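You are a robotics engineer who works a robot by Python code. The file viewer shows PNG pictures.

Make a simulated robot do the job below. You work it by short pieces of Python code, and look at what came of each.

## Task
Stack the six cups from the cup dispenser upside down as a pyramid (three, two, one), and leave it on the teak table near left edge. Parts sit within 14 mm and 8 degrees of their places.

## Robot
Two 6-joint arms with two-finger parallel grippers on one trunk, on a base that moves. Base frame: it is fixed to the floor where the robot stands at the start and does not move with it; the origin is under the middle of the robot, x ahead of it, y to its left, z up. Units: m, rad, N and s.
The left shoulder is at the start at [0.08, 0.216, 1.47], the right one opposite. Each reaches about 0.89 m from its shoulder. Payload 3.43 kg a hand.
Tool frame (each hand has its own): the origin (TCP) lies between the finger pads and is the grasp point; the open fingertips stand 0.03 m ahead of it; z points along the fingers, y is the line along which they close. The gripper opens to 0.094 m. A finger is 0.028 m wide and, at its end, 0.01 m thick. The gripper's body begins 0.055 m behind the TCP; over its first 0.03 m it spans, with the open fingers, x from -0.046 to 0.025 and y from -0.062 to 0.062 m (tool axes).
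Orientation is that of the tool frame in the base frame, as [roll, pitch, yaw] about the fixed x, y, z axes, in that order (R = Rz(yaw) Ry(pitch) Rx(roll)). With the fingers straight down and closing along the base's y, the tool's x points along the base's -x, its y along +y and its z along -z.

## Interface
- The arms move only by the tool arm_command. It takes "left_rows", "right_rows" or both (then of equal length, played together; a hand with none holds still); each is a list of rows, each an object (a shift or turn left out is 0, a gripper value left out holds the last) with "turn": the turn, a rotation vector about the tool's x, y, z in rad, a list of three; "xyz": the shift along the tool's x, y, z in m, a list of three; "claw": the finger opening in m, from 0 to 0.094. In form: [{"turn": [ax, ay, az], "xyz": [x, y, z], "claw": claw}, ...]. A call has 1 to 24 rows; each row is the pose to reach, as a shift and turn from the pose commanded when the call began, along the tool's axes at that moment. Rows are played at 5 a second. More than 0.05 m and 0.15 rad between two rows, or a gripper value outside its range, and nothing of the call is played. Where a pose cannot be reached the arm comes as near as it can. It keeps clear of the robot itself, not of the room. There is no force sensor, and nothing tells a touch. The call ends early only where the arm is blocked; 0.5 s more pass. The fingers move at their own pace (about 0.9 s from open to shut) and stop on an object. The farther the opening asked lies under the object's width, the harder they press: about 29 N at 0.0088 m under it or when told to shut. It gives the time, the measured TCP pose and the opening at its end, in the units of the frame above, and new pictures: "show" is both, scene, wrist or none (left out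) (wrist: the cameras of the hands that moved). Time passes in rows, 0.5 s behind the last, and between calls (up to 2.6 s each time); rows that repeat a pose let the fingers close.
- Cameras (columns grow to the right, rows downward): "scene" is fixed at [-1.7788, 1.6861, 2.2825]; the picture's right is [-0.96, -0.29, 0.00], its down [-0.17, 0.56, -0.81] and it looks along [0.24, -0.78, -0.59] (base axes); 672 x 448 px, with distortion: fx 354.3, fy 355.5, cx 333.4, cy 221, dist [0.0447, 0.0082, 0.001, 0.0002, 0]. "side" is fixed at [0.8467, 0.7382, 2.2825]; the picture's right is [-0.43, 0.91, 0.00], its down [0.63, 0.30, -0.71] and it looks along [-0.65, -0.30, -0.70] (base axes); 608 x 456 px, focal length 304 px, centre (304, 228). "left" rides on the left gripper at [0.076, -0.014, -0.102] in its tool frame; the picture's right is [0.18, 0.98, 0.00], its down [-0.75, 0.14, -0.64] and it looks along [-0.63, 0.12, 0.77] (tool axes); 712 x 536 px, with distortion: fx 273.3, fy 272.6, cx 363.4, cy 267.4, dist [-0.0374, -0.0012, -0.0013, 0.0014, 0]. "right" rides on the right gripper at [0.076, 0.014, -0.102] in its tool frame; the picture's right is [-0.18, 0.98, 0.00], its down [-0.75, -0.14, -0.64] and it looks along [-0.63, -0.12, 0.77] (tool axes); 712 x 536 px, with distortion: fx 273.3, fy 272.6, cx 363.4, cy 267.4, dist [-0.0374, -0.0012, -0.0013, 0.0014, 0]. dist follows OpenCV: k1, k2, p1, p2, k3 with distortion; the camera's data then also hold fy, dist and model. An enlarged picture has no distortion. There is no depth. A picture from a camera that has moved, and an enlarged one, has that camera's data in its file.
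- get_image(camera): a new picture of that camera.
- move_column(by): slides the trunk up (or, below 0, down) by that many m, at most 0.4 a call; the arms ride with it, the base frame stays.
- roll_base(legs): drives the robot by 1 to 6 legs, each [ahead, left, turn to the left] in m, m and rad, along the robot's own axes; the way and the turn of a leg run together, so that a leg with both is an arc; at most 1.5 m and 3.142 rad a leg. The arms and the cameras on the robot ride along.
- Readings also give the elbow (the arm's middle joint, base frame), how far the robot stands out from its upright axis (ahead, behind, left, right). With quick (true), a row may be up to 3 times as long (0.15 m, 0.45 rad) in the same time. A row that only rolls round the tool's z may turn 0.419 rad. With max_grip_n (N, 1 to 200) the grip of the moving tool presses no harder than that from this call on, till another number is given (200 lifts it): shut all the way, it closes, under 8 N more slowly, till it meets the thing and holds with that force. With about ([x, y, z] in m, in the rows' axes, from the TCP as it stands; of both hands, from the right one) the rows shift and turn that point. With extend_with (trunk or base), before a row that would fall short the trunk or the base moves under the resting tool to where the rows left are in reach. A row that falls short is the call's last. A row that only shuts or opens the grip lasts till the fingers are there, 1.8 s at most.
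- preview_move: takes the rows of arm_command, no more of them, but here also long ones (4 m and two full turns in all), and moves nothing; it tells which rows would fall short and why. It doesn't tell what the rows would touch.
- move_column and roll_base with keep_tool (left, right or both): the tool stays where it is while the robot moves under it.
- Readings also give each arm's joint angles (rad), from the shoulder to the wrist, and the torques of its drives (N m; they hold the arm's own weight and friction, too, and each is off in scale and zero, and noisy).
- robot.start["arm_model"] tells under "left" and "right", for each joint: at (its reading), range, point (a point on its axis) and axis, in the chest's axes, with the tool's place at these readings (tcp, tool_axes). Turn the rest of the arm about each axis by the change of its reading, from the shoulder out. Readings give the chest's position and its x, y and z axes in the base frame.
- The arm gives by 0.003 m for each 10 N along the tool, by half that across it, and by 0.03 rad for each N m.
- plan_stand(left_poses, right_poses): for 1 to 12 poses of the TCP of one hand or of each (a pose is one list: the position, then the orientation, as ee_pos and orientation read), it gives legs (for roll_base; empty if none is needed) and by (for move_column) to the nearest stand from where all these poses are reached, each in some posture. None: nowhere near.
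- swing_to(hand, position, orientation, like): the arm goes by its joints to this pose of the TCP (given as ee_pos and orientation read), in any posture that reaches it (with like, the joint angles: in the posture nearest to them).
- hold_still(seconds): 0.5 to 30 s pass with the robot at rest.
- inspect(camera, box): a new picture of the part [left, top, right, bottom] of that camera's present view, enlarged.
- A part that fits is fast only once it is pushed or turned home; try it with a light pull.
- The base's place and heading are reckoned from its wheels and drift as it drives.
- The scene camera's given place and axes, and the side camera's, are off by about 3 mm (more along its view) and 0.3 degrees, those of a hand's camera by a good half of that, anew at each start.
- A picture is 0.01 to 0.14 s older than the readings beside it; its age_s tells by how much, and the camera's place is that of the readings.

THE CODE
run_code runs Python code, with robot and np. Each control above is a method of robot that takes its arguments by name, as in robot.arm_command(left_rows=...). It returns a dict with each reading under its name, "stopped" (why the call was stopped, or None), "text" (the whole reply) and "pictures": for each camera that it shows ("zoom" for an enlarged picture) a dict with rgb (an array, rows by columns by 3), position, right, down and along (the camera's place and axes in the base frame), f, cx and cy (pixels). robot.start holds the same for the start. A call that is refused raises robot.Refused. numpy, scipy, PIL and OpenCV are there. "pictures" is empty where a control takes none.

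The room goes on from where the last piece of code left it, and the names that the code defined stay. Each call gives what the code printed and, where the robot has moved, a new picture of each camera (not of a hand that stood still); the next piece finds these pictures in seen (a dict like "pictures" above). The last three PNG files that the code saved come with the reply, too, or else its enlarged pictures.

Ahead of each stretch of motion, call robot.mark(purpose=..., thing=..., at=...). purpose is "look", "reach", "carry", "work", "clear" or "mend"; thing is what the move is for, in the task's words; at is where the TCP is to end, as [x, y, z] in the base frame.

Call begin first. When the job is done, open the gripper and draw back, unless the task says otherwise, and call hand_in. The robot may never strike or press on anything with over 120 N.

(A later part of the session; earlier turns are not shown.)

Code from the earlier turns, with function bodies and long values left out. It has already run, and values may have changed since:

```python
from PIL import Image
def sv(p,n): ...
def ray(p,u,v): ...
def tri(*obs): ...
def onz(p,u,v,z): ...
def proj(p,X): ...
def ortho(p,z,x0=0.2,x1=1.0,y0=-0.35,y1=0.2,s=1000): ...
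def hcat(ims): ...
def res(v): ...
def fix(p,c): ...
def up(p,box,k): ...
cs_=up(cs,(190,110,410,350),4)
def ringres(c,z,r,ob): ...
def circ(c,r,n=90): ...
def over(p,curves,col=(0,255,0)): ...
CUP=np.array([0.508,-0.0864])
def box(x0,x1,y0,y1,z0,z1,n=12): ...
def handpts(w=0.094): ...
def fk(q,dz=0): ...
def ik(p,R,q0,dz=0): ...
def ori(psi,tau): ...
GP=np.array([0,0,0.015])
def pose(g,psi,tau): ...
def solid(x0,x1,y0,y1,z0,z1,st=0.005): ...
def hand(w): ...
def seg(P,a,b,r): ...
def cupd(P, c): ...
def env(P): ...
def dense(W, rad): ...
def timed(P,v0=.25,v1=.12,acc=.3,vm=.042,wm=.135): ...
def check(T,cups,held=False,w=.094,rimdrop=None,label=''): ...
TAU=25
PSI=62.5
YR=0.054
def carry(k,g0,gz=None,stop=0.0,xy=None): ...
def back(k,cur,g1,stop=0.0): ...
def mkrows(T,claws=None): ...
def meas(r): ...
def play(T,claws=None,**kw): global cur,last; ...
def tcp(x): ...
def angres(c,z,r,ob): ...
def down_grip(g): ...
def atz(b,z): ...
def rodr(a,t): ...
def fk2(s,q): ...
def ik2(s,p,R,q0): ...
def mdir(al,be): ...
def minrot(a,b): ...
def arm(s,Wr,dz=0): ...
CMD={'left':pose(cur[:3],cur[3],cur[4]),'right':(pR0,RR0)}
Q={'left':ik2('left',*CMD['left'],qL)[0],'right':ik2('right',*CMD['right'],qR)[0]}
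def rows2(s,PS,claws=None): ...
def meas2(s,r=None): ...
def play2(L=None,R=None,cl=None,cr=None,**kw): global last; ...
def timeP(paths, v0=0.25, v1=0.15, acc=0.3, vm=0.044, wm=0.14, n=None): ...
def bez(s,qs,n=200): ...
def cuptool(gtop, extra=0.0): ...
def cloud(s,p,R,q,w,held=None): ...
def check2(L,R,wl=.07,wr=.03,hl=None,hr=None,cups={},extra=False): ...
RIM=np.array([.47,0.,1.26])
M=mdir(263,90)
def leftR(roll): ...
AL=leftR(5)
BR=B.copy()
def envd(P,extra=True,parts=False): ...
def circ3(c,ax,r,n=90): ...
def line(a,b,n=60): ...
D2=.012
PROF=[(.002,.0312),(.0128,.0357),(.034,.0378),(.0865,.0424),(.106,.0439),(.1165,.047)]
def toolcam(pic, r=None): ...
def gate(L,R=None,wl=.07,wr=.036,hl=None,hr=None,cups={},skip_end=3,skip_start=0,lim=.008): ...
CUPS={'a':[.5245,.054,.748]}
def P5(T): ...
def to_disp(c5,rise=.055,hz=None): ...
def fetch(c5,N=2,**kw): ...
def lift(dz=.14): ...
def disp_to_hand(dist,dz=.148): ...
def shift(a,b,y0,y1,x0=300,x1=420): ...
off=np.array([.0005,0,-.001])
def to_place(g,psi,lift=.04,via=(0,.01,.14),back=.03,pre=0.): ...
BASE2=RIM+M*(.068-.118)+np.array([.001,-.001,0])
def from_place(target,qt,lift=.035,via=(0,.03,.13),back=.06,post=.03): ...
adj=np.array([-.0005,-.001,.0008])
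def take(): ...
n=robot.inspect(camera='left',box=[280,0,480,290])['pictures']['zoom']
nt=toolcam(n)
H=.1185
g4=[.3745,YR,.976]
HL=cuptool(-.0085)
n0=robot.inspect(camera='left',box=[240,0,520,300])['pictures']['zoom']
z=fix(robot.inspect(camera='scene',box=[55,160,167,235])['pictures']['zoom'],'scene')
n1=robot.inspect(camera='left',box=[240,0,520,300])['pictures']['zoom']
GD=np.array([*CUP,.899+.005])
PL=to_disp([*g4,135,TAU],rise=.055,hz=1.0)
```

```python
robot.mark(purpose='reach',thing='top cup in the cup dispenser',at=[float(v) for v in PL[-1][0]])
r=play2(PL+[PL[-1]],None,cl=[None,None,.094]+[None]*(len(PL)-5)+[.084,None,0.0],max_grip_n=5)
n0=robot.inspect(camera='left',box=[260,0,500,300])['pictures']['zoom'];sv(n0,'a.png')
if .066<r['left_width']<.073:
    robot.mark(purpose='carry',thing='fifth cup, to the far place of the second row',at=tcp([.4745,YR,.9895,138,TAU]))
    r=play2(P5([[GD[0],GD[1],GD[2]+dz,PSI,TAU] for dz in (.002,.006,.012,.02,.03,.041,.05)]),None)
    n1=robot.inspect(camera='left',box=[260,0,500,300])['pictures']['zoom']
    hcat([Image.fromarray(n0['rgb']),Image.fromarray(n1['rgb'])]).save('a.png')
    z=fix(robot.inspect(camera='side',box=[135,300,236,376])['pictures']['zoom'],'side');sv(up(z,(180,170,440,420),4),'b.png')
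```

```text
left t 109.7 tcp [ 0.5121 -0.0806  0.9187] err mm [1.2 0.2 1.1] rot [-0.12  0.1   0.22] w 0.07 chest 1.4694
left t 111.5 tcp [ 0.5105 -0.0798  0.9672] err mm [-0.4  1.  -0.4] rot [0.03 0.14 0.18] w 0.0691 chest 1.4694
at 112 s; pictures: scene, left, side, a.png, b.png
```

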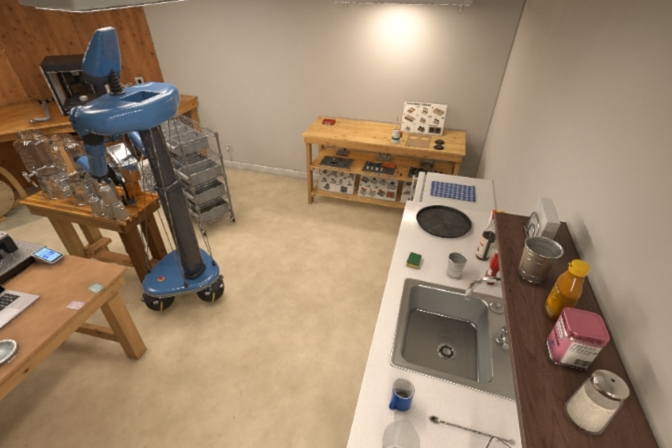

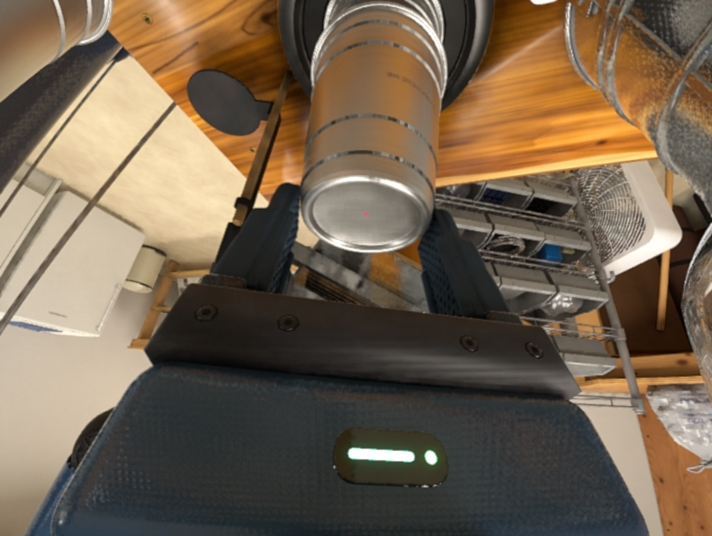

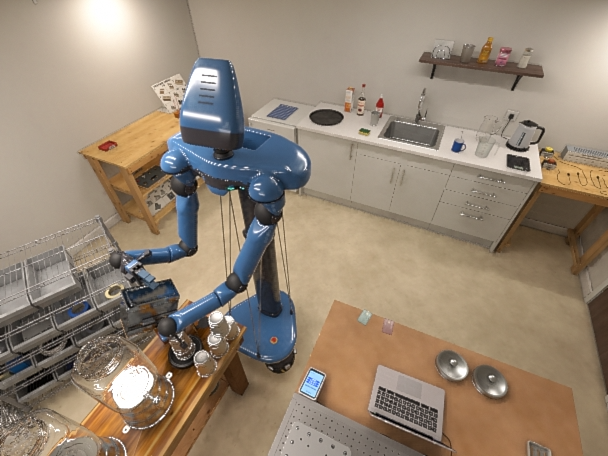

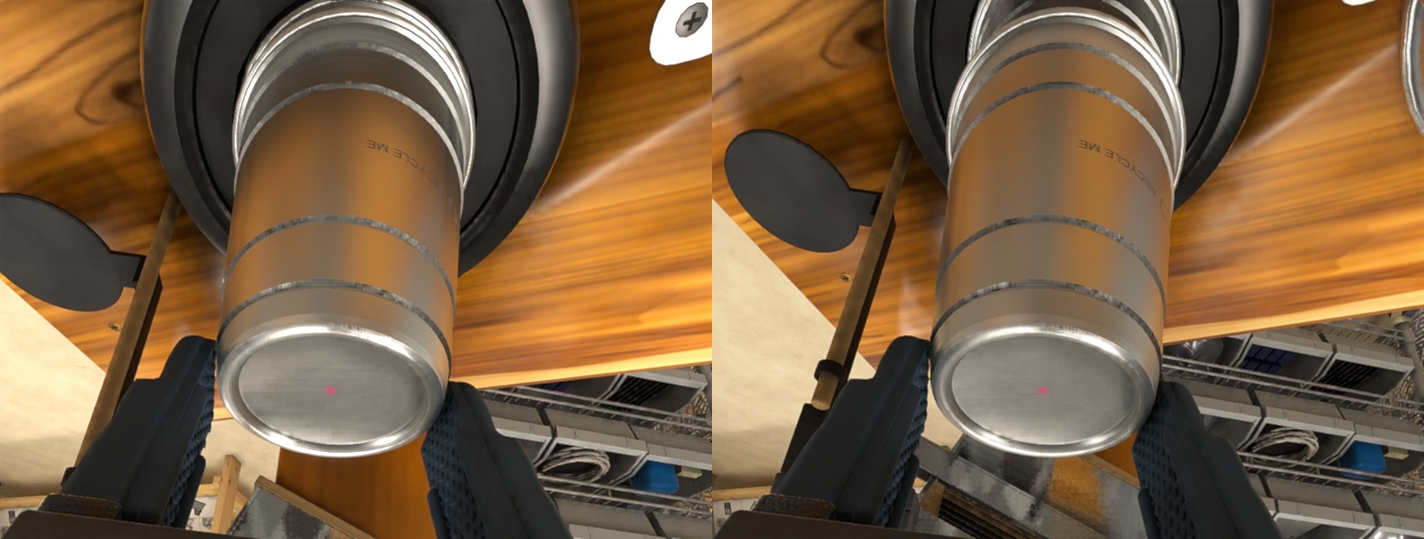

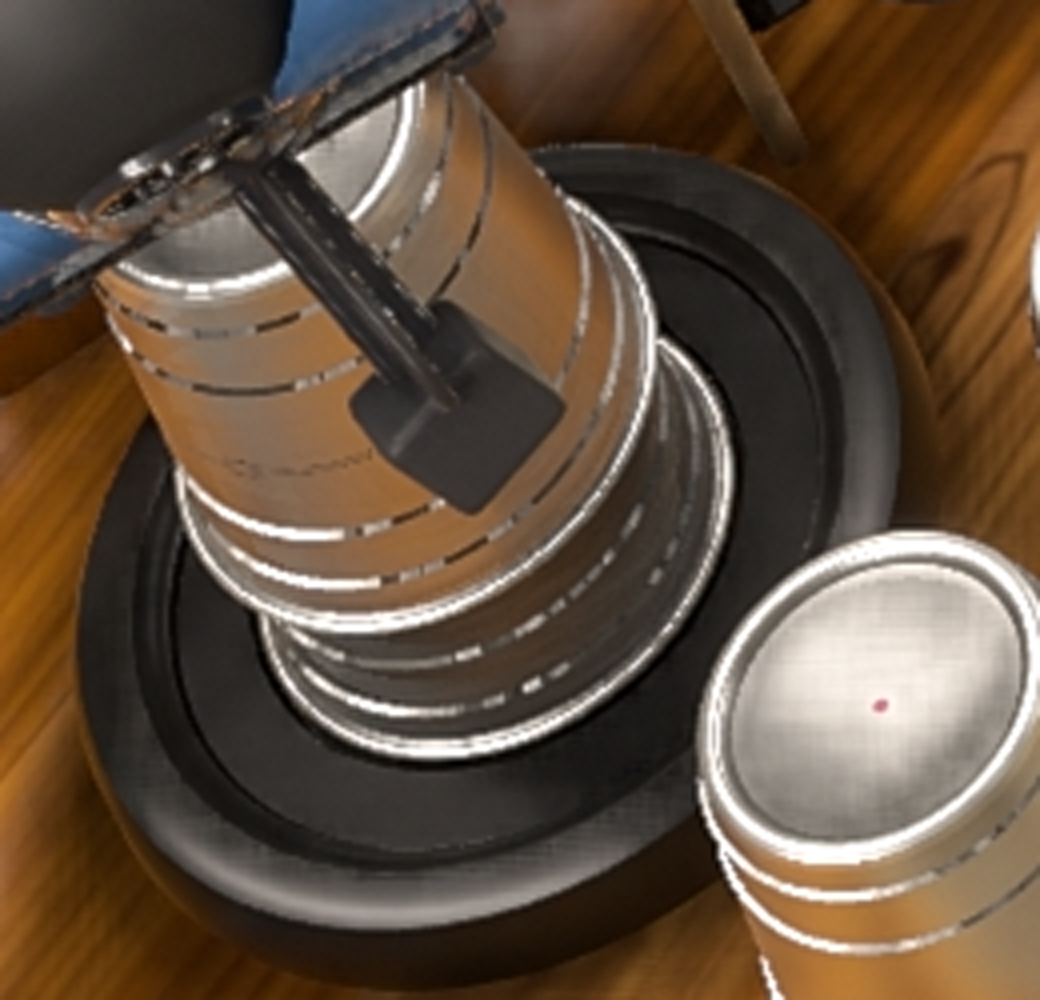

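```python
g5=[.475,YR,.9914];HL=cuptool(.0074);c5=[GD[0],GD[1],GD[2]+.05,PSI,TAU]
W=[c5,[GD[0],GD[1],1.05,PSI,TAU],[g5[0]+.006,YR,1.035,128,TAU],[g5[0],YR,g5[2]+.018,135,TAU],[*g5,135,TAU]]
PL=P5(timed(dense(W,[.022,.03,.008]),v0=.25,v1=.06,acc=.2))
gate(PL,hl=HL,cups=CUPS,skip_start=3,skip_end=4,lim=.006)
robot.mark(purpose='carry',thing='fifth cup, to the far place of the second row',at=[float(v) for v in PL[-1][0]])
r=play2(PL,None)
n0=robot.inspect(camera='left',box=[200,0,520,300])['pictures']['zoom'];sv(n0,'a.png')
z=fix(robot.inspect(camera='side',box=[160,305,261,381])['pictures']['zoom'],'side');sv(up(z,(120,50,480,430),3),'b.png')
z=fix(robot.inspect(camera='scene',box=[55,160,167,235])['pictures']['zoom'],'scene');sv(up(z,(170,80,440,360),3),'c.png')
```

```text
17 rows
  margL [0.3, 0.24, 0.16, 0.1, 0.11, 0.13, 0.16, 0.18, 0.21, 0.23, 0.25, 0.28, 0.31, 0.35, 0.4, 0.43, 0.44]
  envL [5.0, 7.0, 13.0, 23.0, 23.0, 21.0, 19.0, 18.0, 19.0, 30.0, 42.0, 52.0, 59.0, 61.0, 60.0, 59.0, 59.0]
  L-R [105.0, 97.0, 90.0, 78.0, 87.0, 99.0, 111.0, 124.0, 136.0, 148.0, 158.0, 167.0, 174.0, 178.0, 183.0, 188.0, 191.0]
  cups [57.0, 59.0, 66.0, 73.0, 64.0, 56.0, 51.0, 48.0, 38.0, 30.0, 24.0, 20.0, 16.0, 13.0, 10.0, 4.0, -1.0]
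left t 115.4 tcp [0.4706 0.059  1.0045] err mm [ 0.1  0.5 -0.5] rot [ 0.14 -0.27 -0.1 ] w 0.0691 chest 1.4694
at 115 s; pictures: scene, left, side, a.png, b.png, c.png
```

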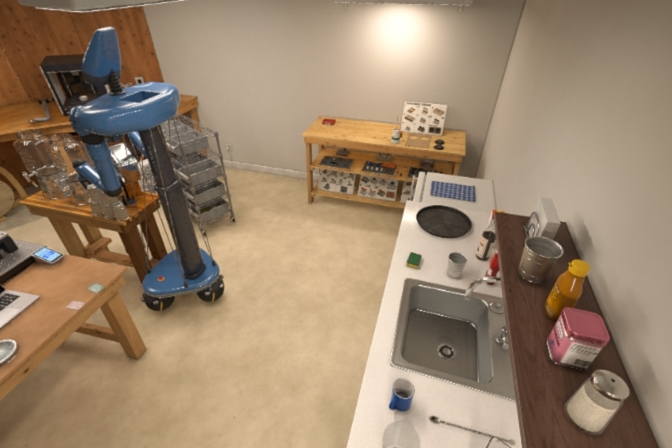

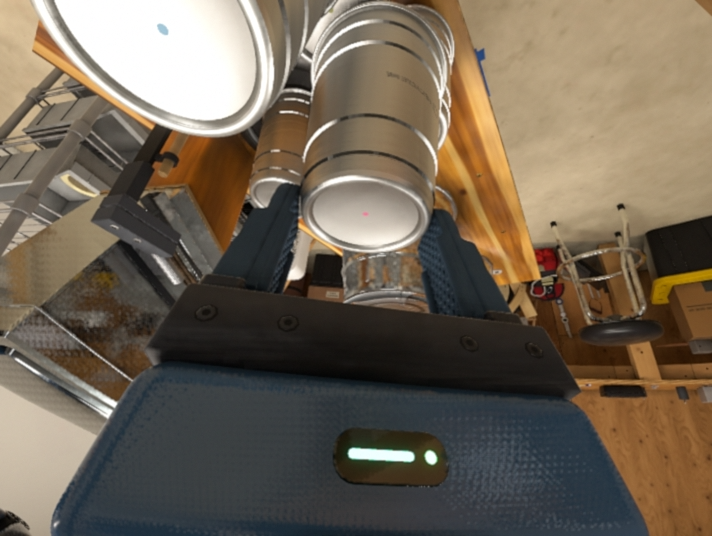

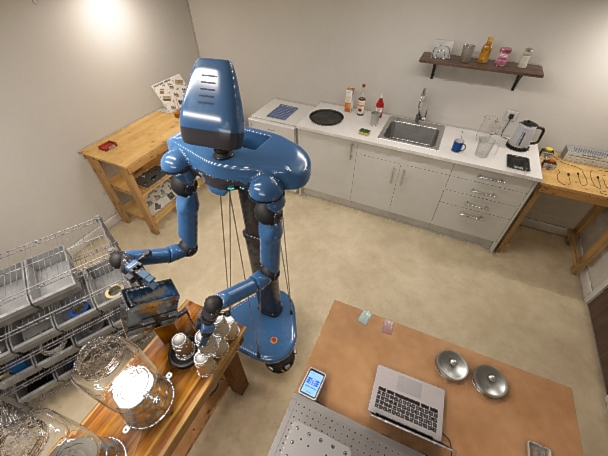

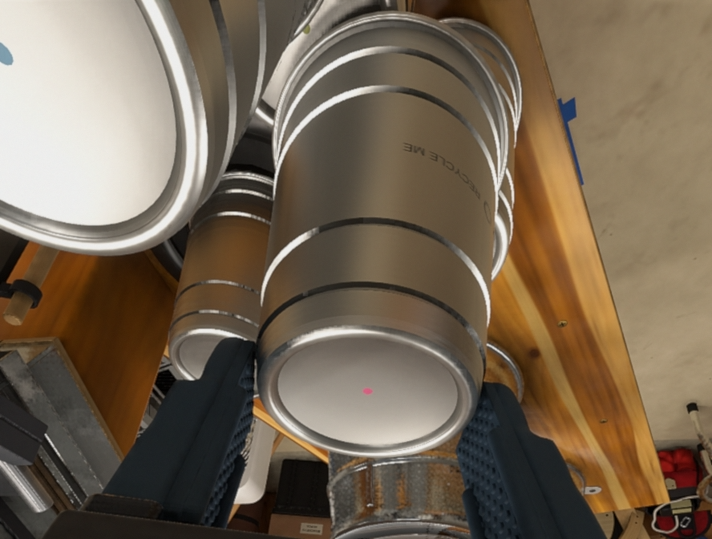

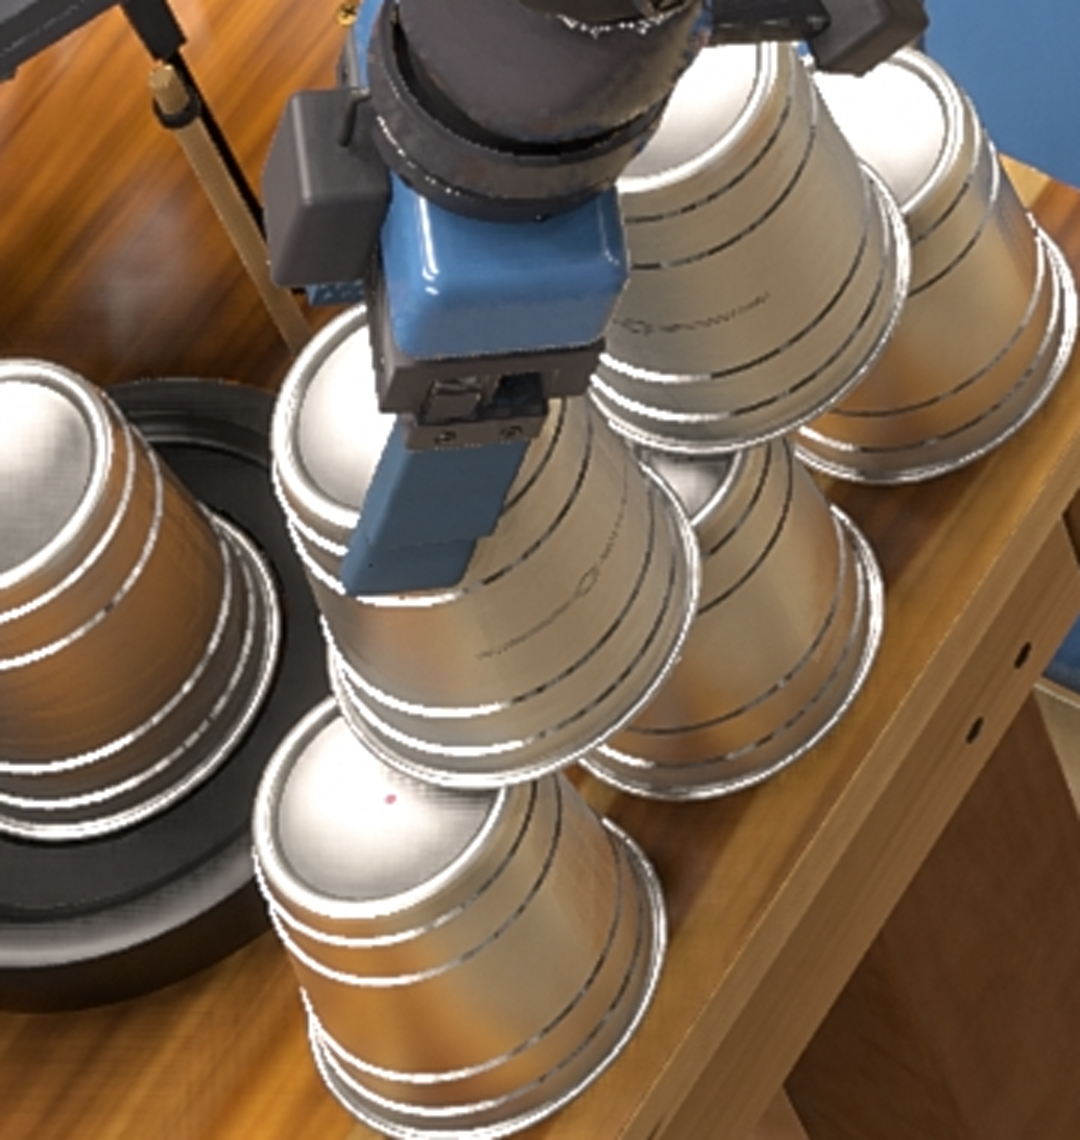

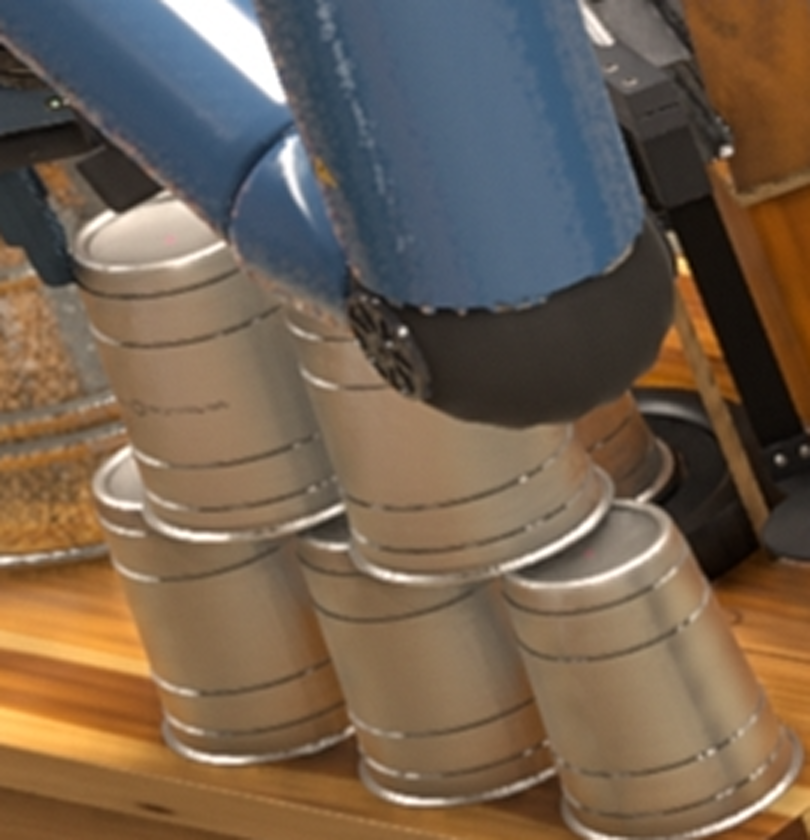

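```python
robot.mark(purpose='clear',thing='fifth cup',at=[float(v) for v in CMD['left'][0]])
r=play2([CMD['left']],None,cl=[0.086])
n1=robot.inspect(camera='left',box=[200,0,520,300])['pictures']['zoom']
hcat([Image.fromarray(n0['rgb']),Image.fromarray(n1['rgb'])]).save('a.png')
CUPS['e']=[.475,.0545,.748+H]
z=fix(robot.inspect(camera='side',box=[150,315,251,391])['pictures']['zoom'],'side');zu=up(z,(100,80,320,300),4)
over(zu,[circ([*CUP,.8995-h],r_,60) for h,r_ in PROF]).save('b.png')
D6=.012;GD=np.array([*CUP,.899-D6])
W=[[*g5,135,TAU],[g5[0],YR,1.04,135,TAU],[CUP[0],CUP[1]+.005,1.005,PSI+10,TAU],[*CUP,.95,PSI,TAU],[*GD,PSI,TAU]]
PL6=P5(timed(dense(W,[.022,.03,.01]),v0=.3,v1=.15))
gate(PL6,wl=.088,cups=CUPS,skip_end=0,lim=.004)
g6=[.4245,YR+.0003,.9832+H-.0135+.001]
W=[[*GD,PSI,TAU],[*CUP,1.0,PSI,TAU],[CUP[0]-.002,CUP[1]+.012,1.06,PSI+25,TAU],[CUP[0]-.02,CUP[1]+.035,g6[2]+.03,PSI+55,TAU],[g6[0],g6[1],g6[2]+.022,148,TAU],[*g6,150,TAU]]
PC6=P5(timed(dense(W,[.02,.03,.03,.012]),v0=.1,v1=.06,acc=.2))
q_=Q['left'].copy();Q['left']=ik2('left',*PL6[-1],[-.44,.5,0,.9,.44,-1.4,-1.7])[0]
try:gate(PC6,hl=cuptool(-.0135),cups=CUPS,skip_start=0,skip_end=3,lim=-1)
finally:Q['left']=q_
```

```text
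left t 116.1 tcp [0.471  0.0589 1.0049] err mm [ 0.5  0.4 -0.1] rot [ 0.14 -0.27 -0.1 ] w 0.0858 chest 1.4694
15 rows
  margL [0.39, 0.3, 0.29, 0.28, 0.27, 0.26, 0.26, 0.25, 0.25, 0.26, 0.32, 0.4, 0.47, 0.53, 0.56]
  envL [102.0, 109.0, 99.0, 88.0, 77.0, 68.0, 60.0, 51.0, 43.0, 33.0, 32.0, 21.0, 9.0, 8.0, 7.0]
  L-R [182.0, 167.0, 155.0, 145.0, 136.0, 128.0, 120.0, 114.0, 107.0, 101.0, 107.0, 118.0, 130.0, 139.0, 144.0]
  cups [10.0, 30.0, 30.0, 28.0, 35.0, 47.0, 54.0, 59.0, 64.0, 64.0, 48.0, 32.0, 26.0, 23.0, 21.0]
20 rows
  margL [0.53, 0.48, 0.4, 0.31, 0.22, 0.19, 0.18, 0.16, 0.15, 0.13, 0.11, 0.09, 0.07, 0.07, 0.07, 0.06, 0.07, 0.09, 0.13, 0.15]
  envL [-2.0, -0.0, 4.0, 7.0, 12.0, 24.0, 27.0, 25.0, 23.0, 27.0, 35.0, 45.0, 57.0, 66.0, 75.0, 85.0, 94.0, 97.0, 95.0, 94.0]
  L-R [140.0, 131.0, 119.0, 105.0, 95.0, 88.0, 75.0, 65.0, 59.0, 55.0, 54.0, 60.0, 76.0, 96.0, 113.0, 126.0, 137.0, 145.0, 148.0, 150.0]
  cups [23.0, 25.0, 32.0, 49.0, 53.0, 51.0, 49.0, 45.0, 41.0, 36.0, 32.0, 29.0, 27.0, 25.0, 24.0, 23.0, 21.0, 14.0, 4.0, -1.0]
at 116 s; pictures: scene, left, side, a.png, b.png
```

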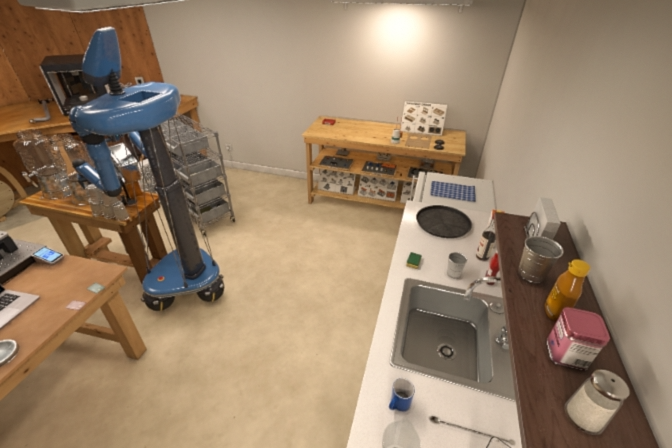

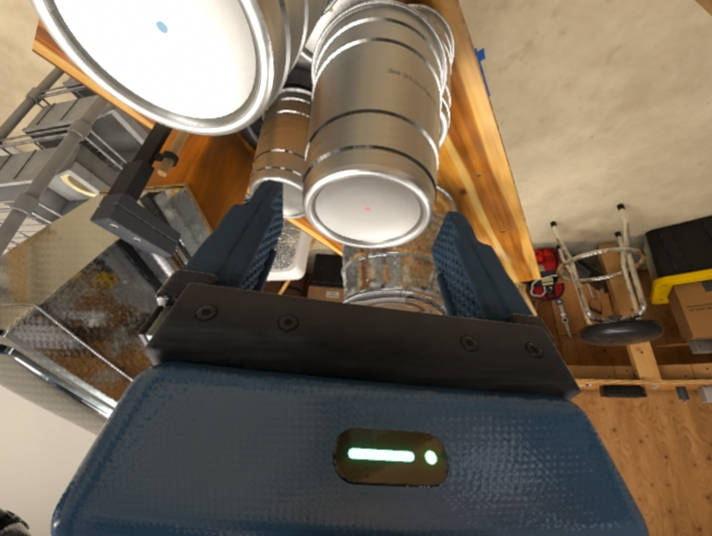

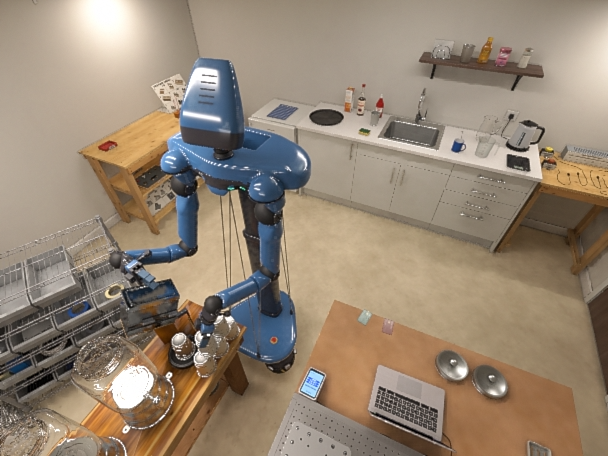

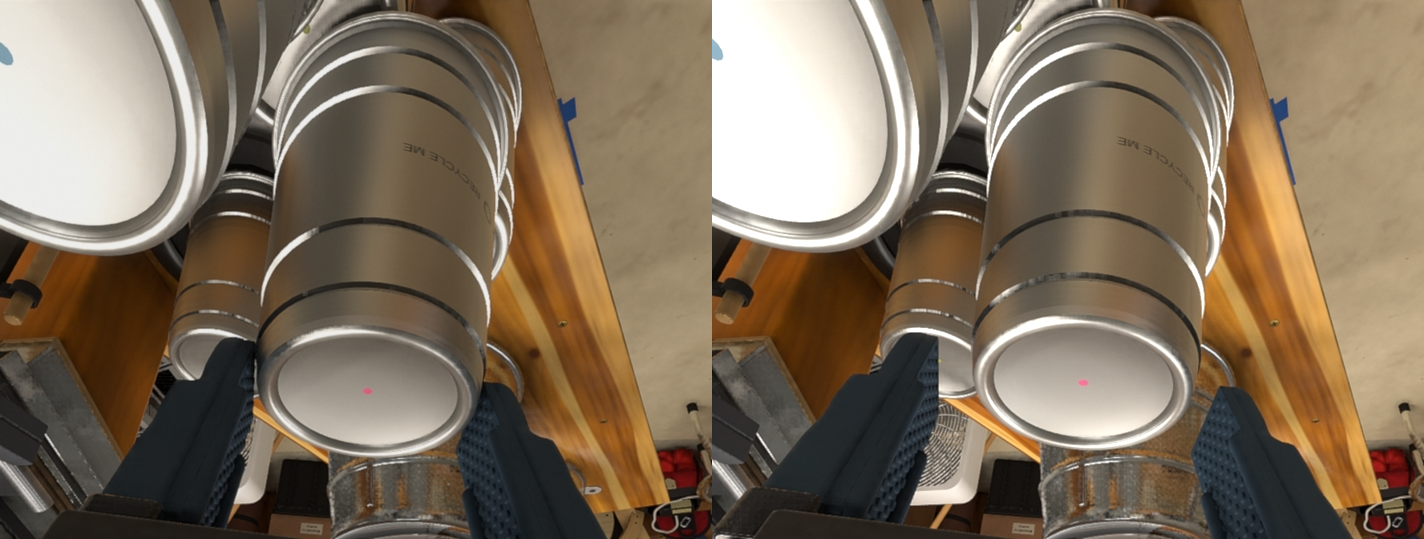

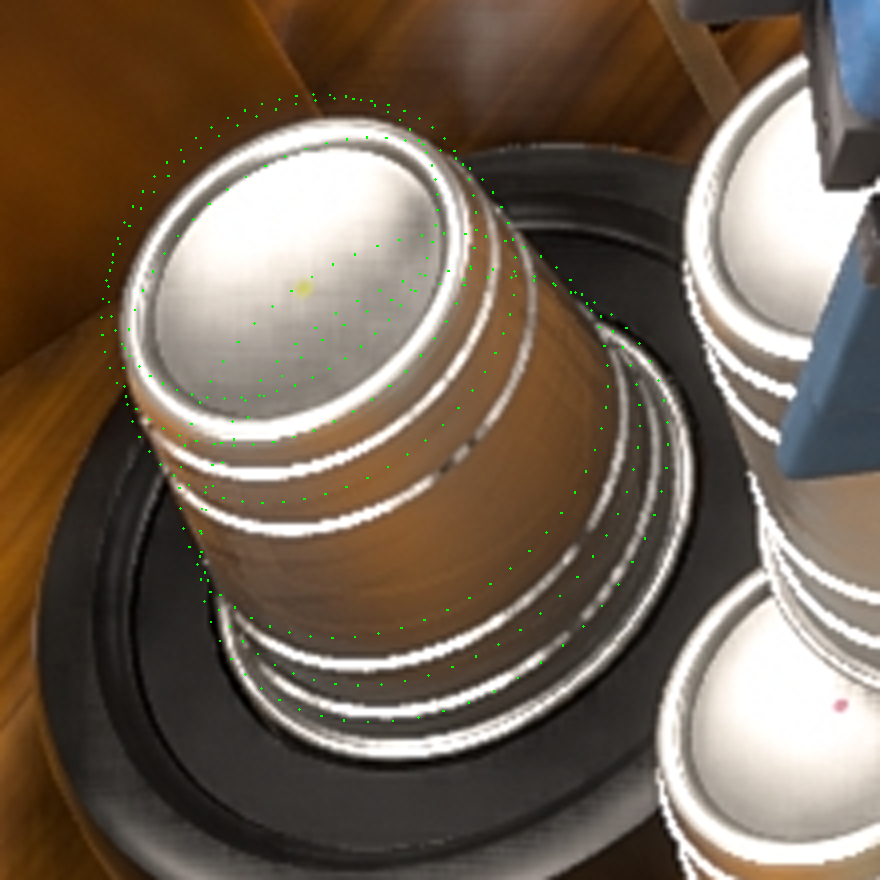

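```python
zs_=np.linspace(.86,.9,401);P_=np.stack([zs_*0+CUP[0],zs_*0+CUP[1],zs_],1)
za=zs_[np.linalg.norm(proj(cs_,P_)-[283,256],axis=1).argmin()];zb=zs_[np.linalg.norm(proj(zu,P_)-[303,288],axis=1).argmin()];print(za,zb,za-zb)
TOP6=.899-(za-zb);D6=.010;GD=np.array([*CUP,TOP6-D6])
envd0=envd
W=[[*g5,135,TAU],[g5[0],YR,1.04,135,TAU],[CUP[0],CUP[1]+.005,1.005,PSI+10,TAU],[*CUP,.95,PSI,TAU],[*GD,PSI,TAU]]
PL=P5(timed(dense(W,[.022,.03,.01]),v0=.3,v1=.15))
gate(PL,wl=.088,cups=CUPS,skip_end=0,lim=.005)
robot.mark(purpose='reach',thing='last cup in the cup dispenser',at=[float(v) for v in PL[-1][0]])
r=play2(PL+[PL[-1]],None,cl=[None,None,.092]+[None]*(len(PL)-4)+[.086,0.0],max_grip_n=10)
n0=robot.inspect(camera='left',box=[260,0,500,300])['pictures']['zoom'];sv(n0,'a.png')
if .062<r['left_width']<.075:
    robot.mark(purpose='carry',thing='sixth cup, to the top of the pyramid',at=tcp([.4245,YR,1.09,150,TAU]))
    r=play2(P5([[GD[0],GD[1],GD[2]+dz,PSI,TAU] for dz in (.002,.007,.015,.026,.037,.045)]),None)
    n1=robot.inspect(camera='left',box=[260,0,500,300])['pictures']['zoom']
    hcat([Image.fromarray(n0['rgb']),Image.fromarray(n1['rgb'])]).save('a.png')
    n=robot.inspect(camera='left',box=[280,0,480,290])['pictures']['zoom'];nt=toolcam(n)
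    over(up(nt,(150,0,560,539),2),[circ([0,0,.011-h],r_,60) for h,r_ in PROF]).save('b.png')
```

```text
0.8921 0.8782 0.013900000000000023
15 rows
  margL [0.39, 0.3, 0.29, 0.28, 0.27, 0.26, 0.26, 0.25, 0.25, 0.27, 0.34, 0.43, 0.51, 0.57, 0.61]
  envL [102.0, 108.0, 98.0, 87.0, 76.0, 67.0, 59.0, 50.0, 41.0, 32.0, 34.0, 13.0, 8.0, 7.0, 6.0]
  L-R [181.0, 166.0, 154.0, 144.0, 135.0, 127.0, 119.0, 113.0, 106.0, 101.0, 109.0, 123.0, 137.0, 145.0, 149.0]
  cups [11.0, 30.0, 30.0, 29.0, 36.0, 48.0, 55.0, 60.0, 64.0, 63.0, 43.0, 28.0, 25.0, 21.0, 20.0]
left t 121.0 tcp [ 0.5102 -0.0806  0.8877] err mm [-0.7  0.2 -1. ] rot [ 0.13 -0.03 -0.06] w 0.0717 chest 1.4694
left t 122.8 tcp [ 0.5111 -0.0796  0.9346] err mm [0.2 1.2 0.9] rot [ 0.12  0.32 -0.04] w 0.0694 chest 1.4694
at 123 s; pictures: scene, left, side, a.png, b.png
```

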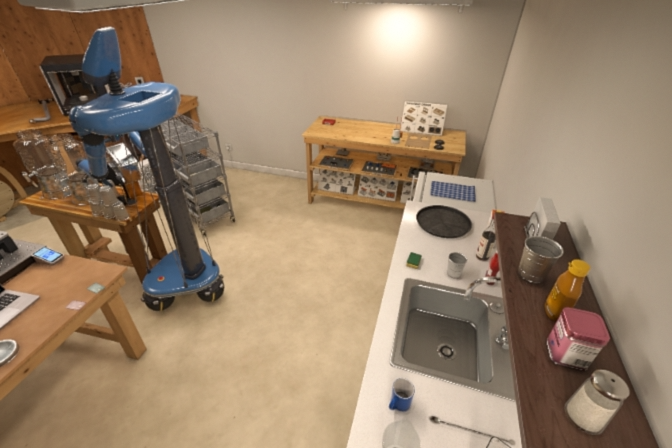

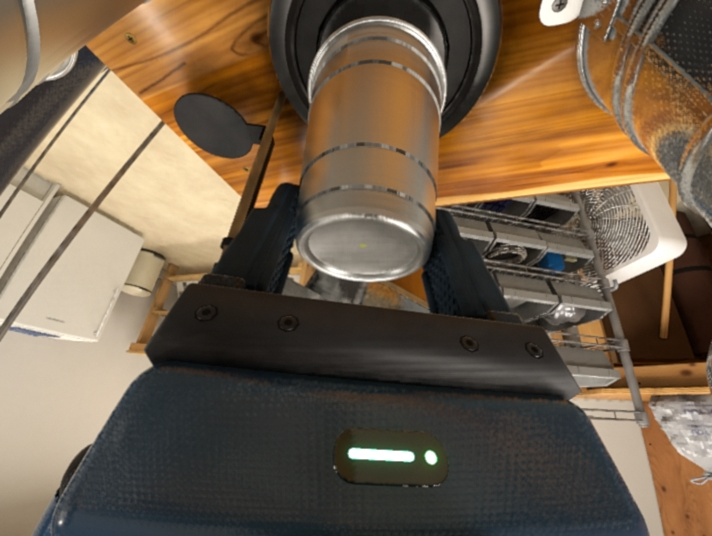

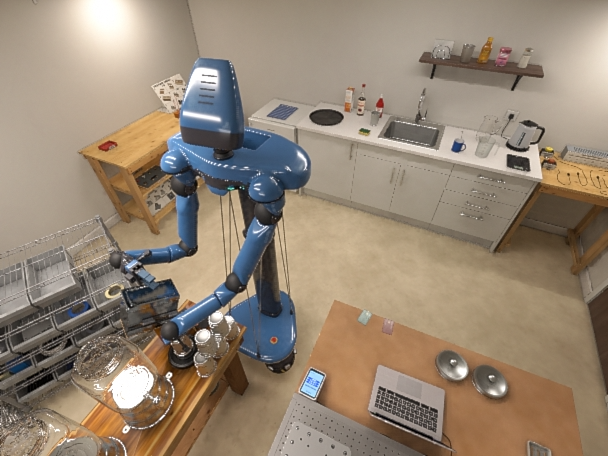

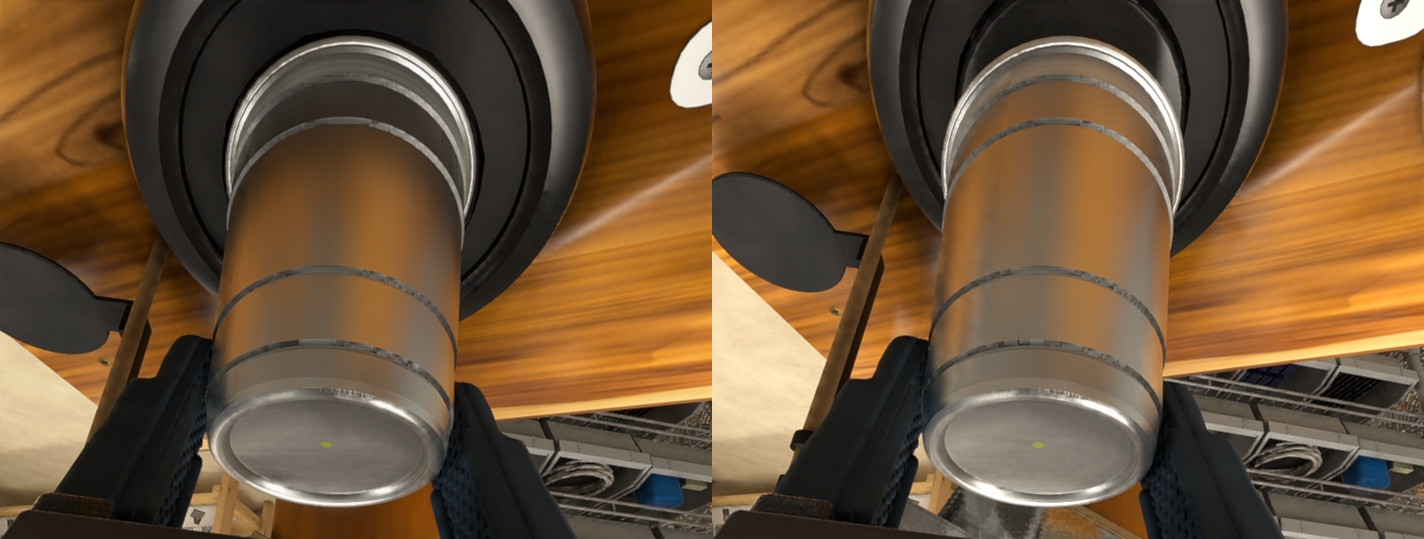

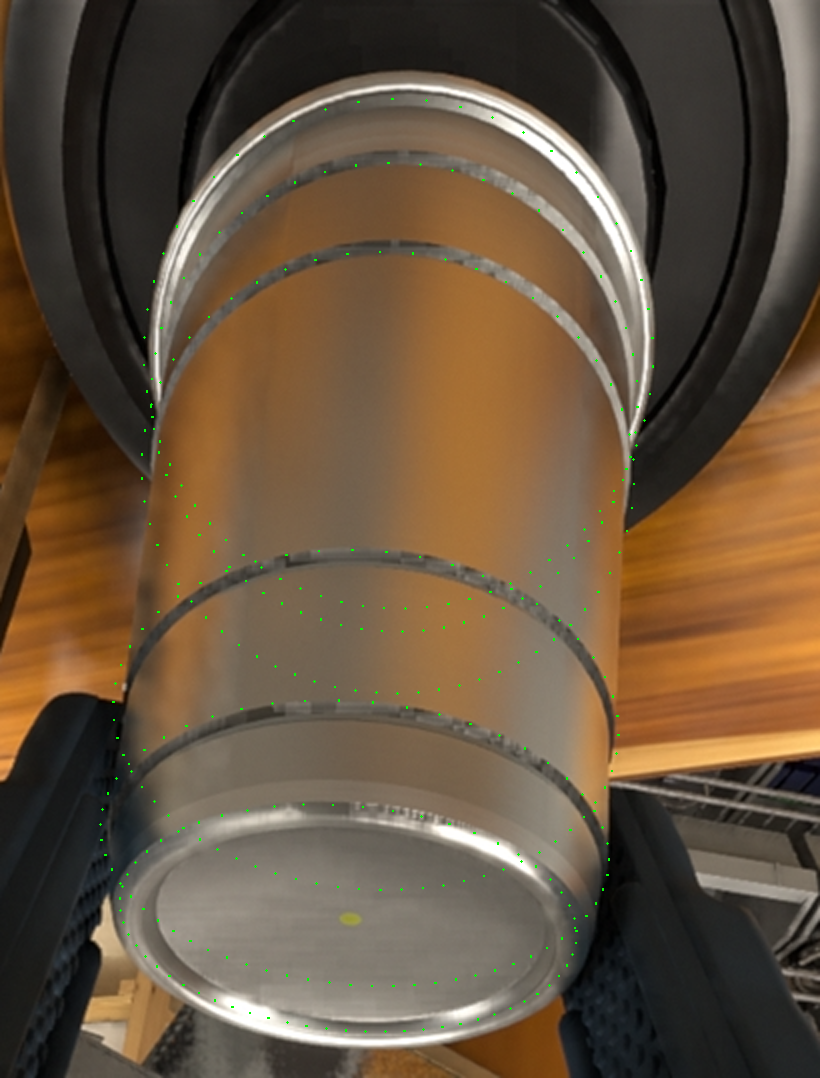

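```python
T6=26.2;g6=[.4245,YR+.0003,1.089];c5=[GD[0],GD[1],GD[2]+.045,PSI,TAU]
W=[c5,[*CUP,.99,PSI,TAU],[CUP[0]-.002,CUP[1]+.012,1.06,PSI+25,T6],[CUP[0]-.02,CUP[1]+.035,g6[2]+.03,PSI+55,T6],[g6[0],g6[1],g6[2]+.022,148,T6],[*g6,150,T6]]
PL=P5(timed(dense(W,[.02,.03,.03,.012]),v0=.25,v1=.05,acc=.18))
gate(PL,hl=cuptool(-.0115),cups=CUPS,skip_start=4,skip_end=3,lim=.01)
t=robot.preview_move(left_rows=rows2('left',PL))['text'];print(t);assert 'every row is in reach' in t
r=play2(PL,None,cl=[0.0]+[None]*(len(PL)-1),max_grip_n=5)
n0=robot.inspect(camera='left',box=[200,0,520,300])['pictures']['zoom'];sv(n0,'a.png')
z=fix(robot.inspect(camera='side',box=[150,290,270,380])['pictures']['zoom'],'side');zu=up(z,(170,50,470,450),3)
over(zu,[circ([*c,t_-h],r_,60) for h,r_ in PROF[1:] for c,t_ in(((.3738,.0545),.985),((.475,.0545),.985),((.4245,.0545),1.1025))]).save('b.png')
z=fix(robot.inspect(camera='scene',box=[55,150,167,225])['pictures']['zoom'],'scene');sv(up(z,(150,60,440,420),3),'c.png')
```

```text
19 rows
  margL [0.41, 0.34, 0.27, 0.22, 0.2, 0.18, 0.17, 0.15, 0.14, 0.12, 0.1, 0.09, 0.09, 0.09, 0.09, 0.09, 0.13, 0.16, 0.17]
  envL [4.0, 5.0, 11.0, 11.0, 27.0, 27.0, 23.0, 22.0, 28.0, 38.0, 49.0, 59.0, 67.0, 77.0, 86.0, 94.0, 96.0, 93.0, 92.0]
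  L-R [120.0, 110.0, 100.0, 96.0, 85.0, 72.0, 64.0, 59.0, 56.0, 57.0, 68.0, 86.0, 104.0, 118.0, 131.0, 140.0, 147.0, 150.0, 151.0]
  cups [31.0, 43.0, 52.0, 52.0, 51.0, 49.0, 45.0, 40.0, 35.0, 29.0, 25.0, 23.0, 22.0, 20.0, 19.0, 18.0, 9.0, 0.0, -4.0]
every row is in reach
left t 126.8 tcp [0.4199 0.0588 1.1029] err mm [1.1 1.2 0.4] rot [ 0.2  -0.03  0.15] w 0.0686 chest 1.4694
at 127 s; pictures: scene, left, side, a.png, b.png, c.png
```

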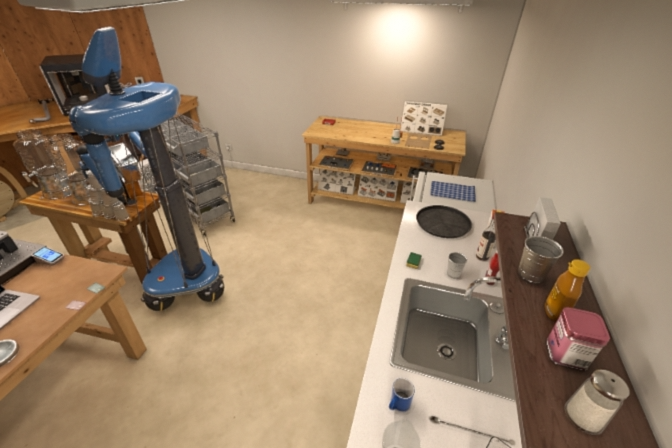

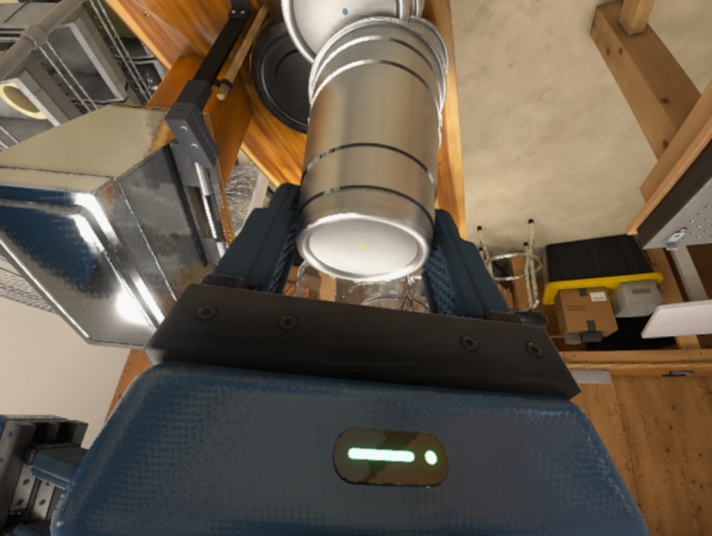

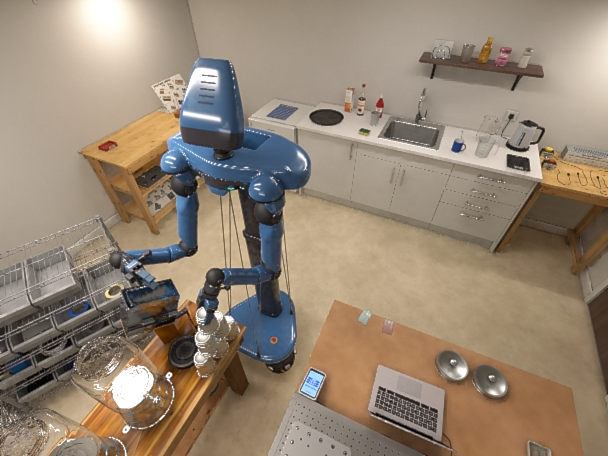

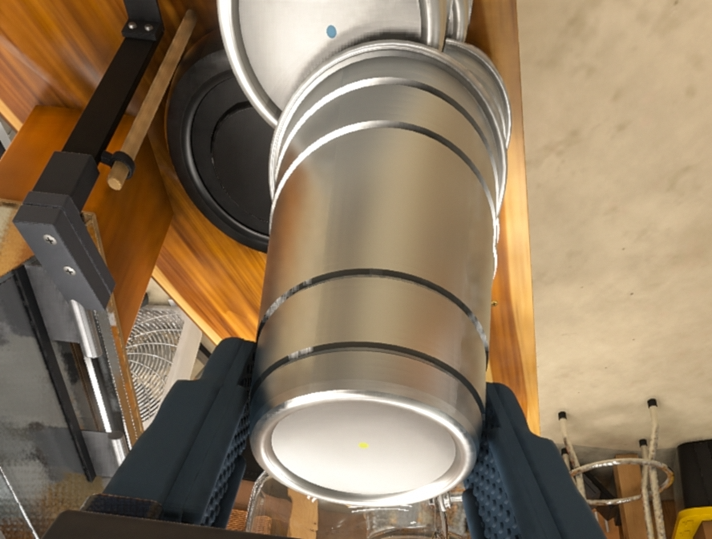

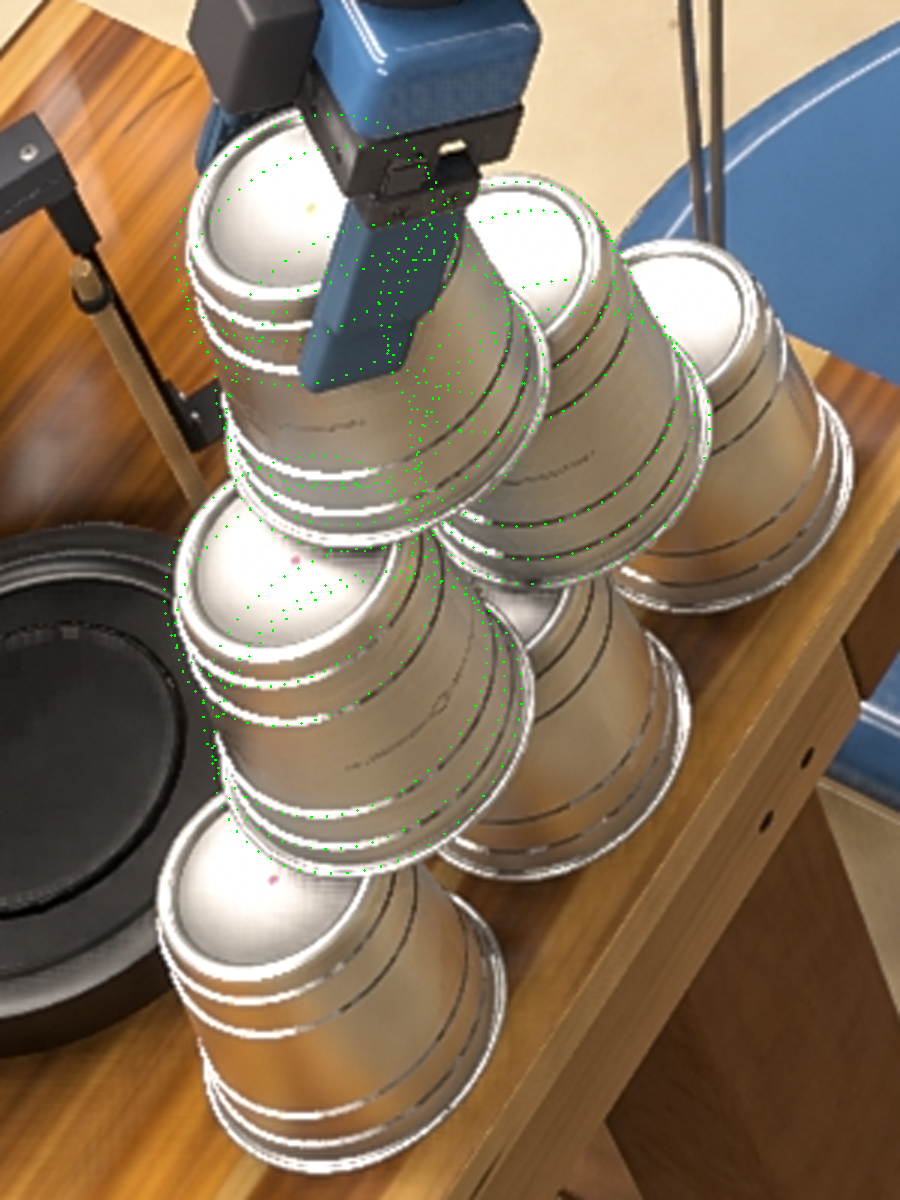

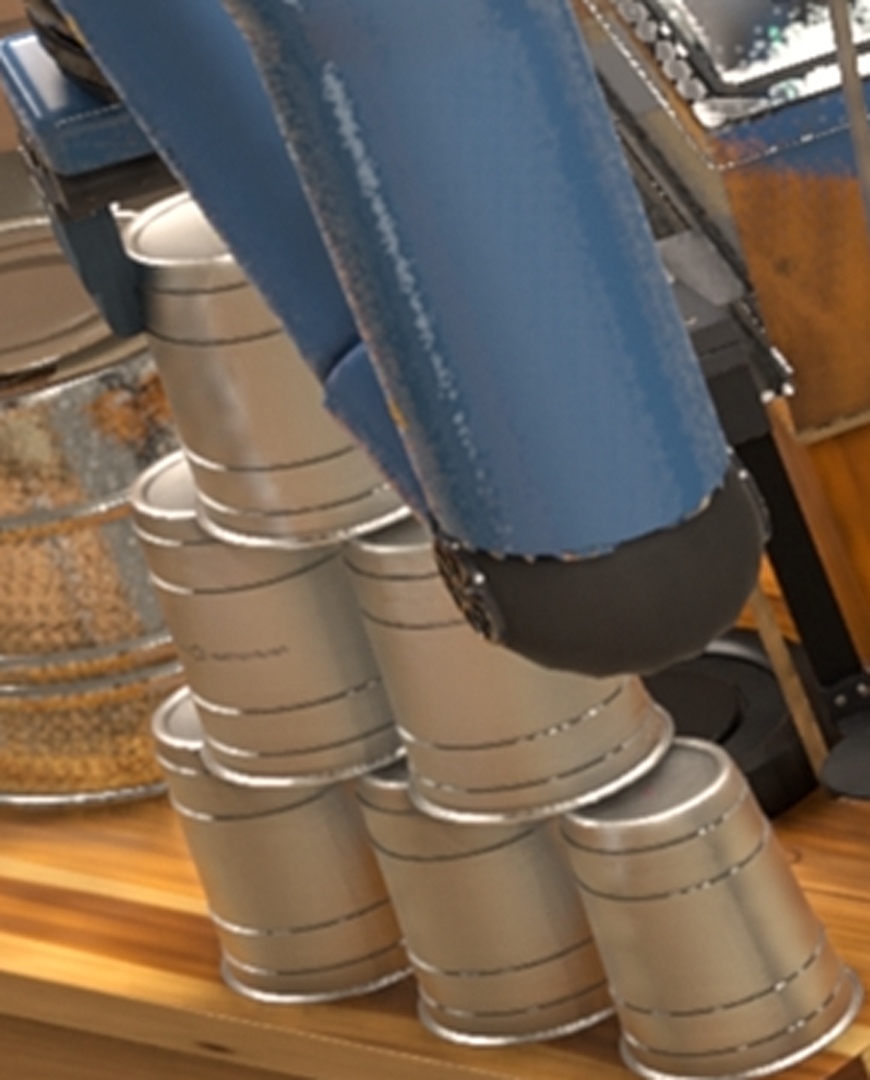

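```python
CUPS['f']=[.4255,.055,.748+2*.117]
e_=np.array([np.cos(np.radians(150)),np.sin(np.radians(150)),0]);g=np.array(g6)
W=[[*g6,150,T6],[*(g+e_*.022+[0,0,.03]),150,29],[*(g+e_*.09+[0,.015,.035]),152,34],[.33,.21,1.09,165,34]]
PL=P5(timed(dense(W,[.015,.04]),v0=.15,v1=.2));n=len(PL)
fs=(1-np.cos(np.linspace(0,np.pi,n+1)[1:]))/2;pr=CMD['right'][0]
PR=[(pr+np.array([-.10,0,0])*f,BR) for f in fs]
gate(PL,PR,wl=.092,wr=.094,cups=CUPS,skip_end=0,lim=.007)
print(ik2('right',*PR[-1],Q['right']))
t=robot.preview_move(left_rows=rows2('left',PL),right_rows=rows2('right',PR))['text'];print(t);assert 'every row is in reach' in t
robot.mark(purpose='clear',thing='pyramid of cups',at=[float(v) for v in PL[-1][0]])
r=play2([CMD['left']],None,cl=[0.094])
r=play2(PL,PR,cr=[.094]+[None]*(n-1))
z=fix(robot.inspect(camera='side',box=[150,290,270,380])['pictures']['zoom'],'side');fu=up(z,(170,50,470,450),3);sv(fu,'a.png')
z=fix(robot.inspect(camera='scene',box=[55,150,167,225])['pictures']['zoom'],'scene');fc=up(z,(150,60,440,420),3);sv(fc,'b.png')
```

```text
8 rows
  margL [0.16, 0.09, -0.02, -0.1, -0.12, -0.11, -0.1, -0.09]
  envL [130.0, 146.0, 173.0, 206.0, 233.0, 249.0, 262.0, 270.0]
  L-R [144.0, 147.0, 169.0, 199.0, 226.0, 249.0, 266.0, 277.0]
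  cups [9.0, 14.0, 27.0, 47.0, 63.0, 76.0, 87.0, 95.0]
Traceback (most recent call last):
  File "code62", line 8, in <module>
    gate(PL,PR,wl=.092,wr=.094,cups=CUPS,skip_end=0,lim=.007)
    ~~~~^^^^^^^^^^^^^^^^^^^^^^^^^^^^^^^^^^^^^^^^^^^^^^^^^^^^^
  File "code41", line 12, in gate
    assert o[:,0].min()>.02 and oo[:,1:].min()>lim,'path too tight'
           ^^^^^^^^^^^^^^^^^^^^^^^^^^^^^^^^^^^^^^^
AssertionError: path too tight
at 127 s; pictures: none, as the robot has not moved
```

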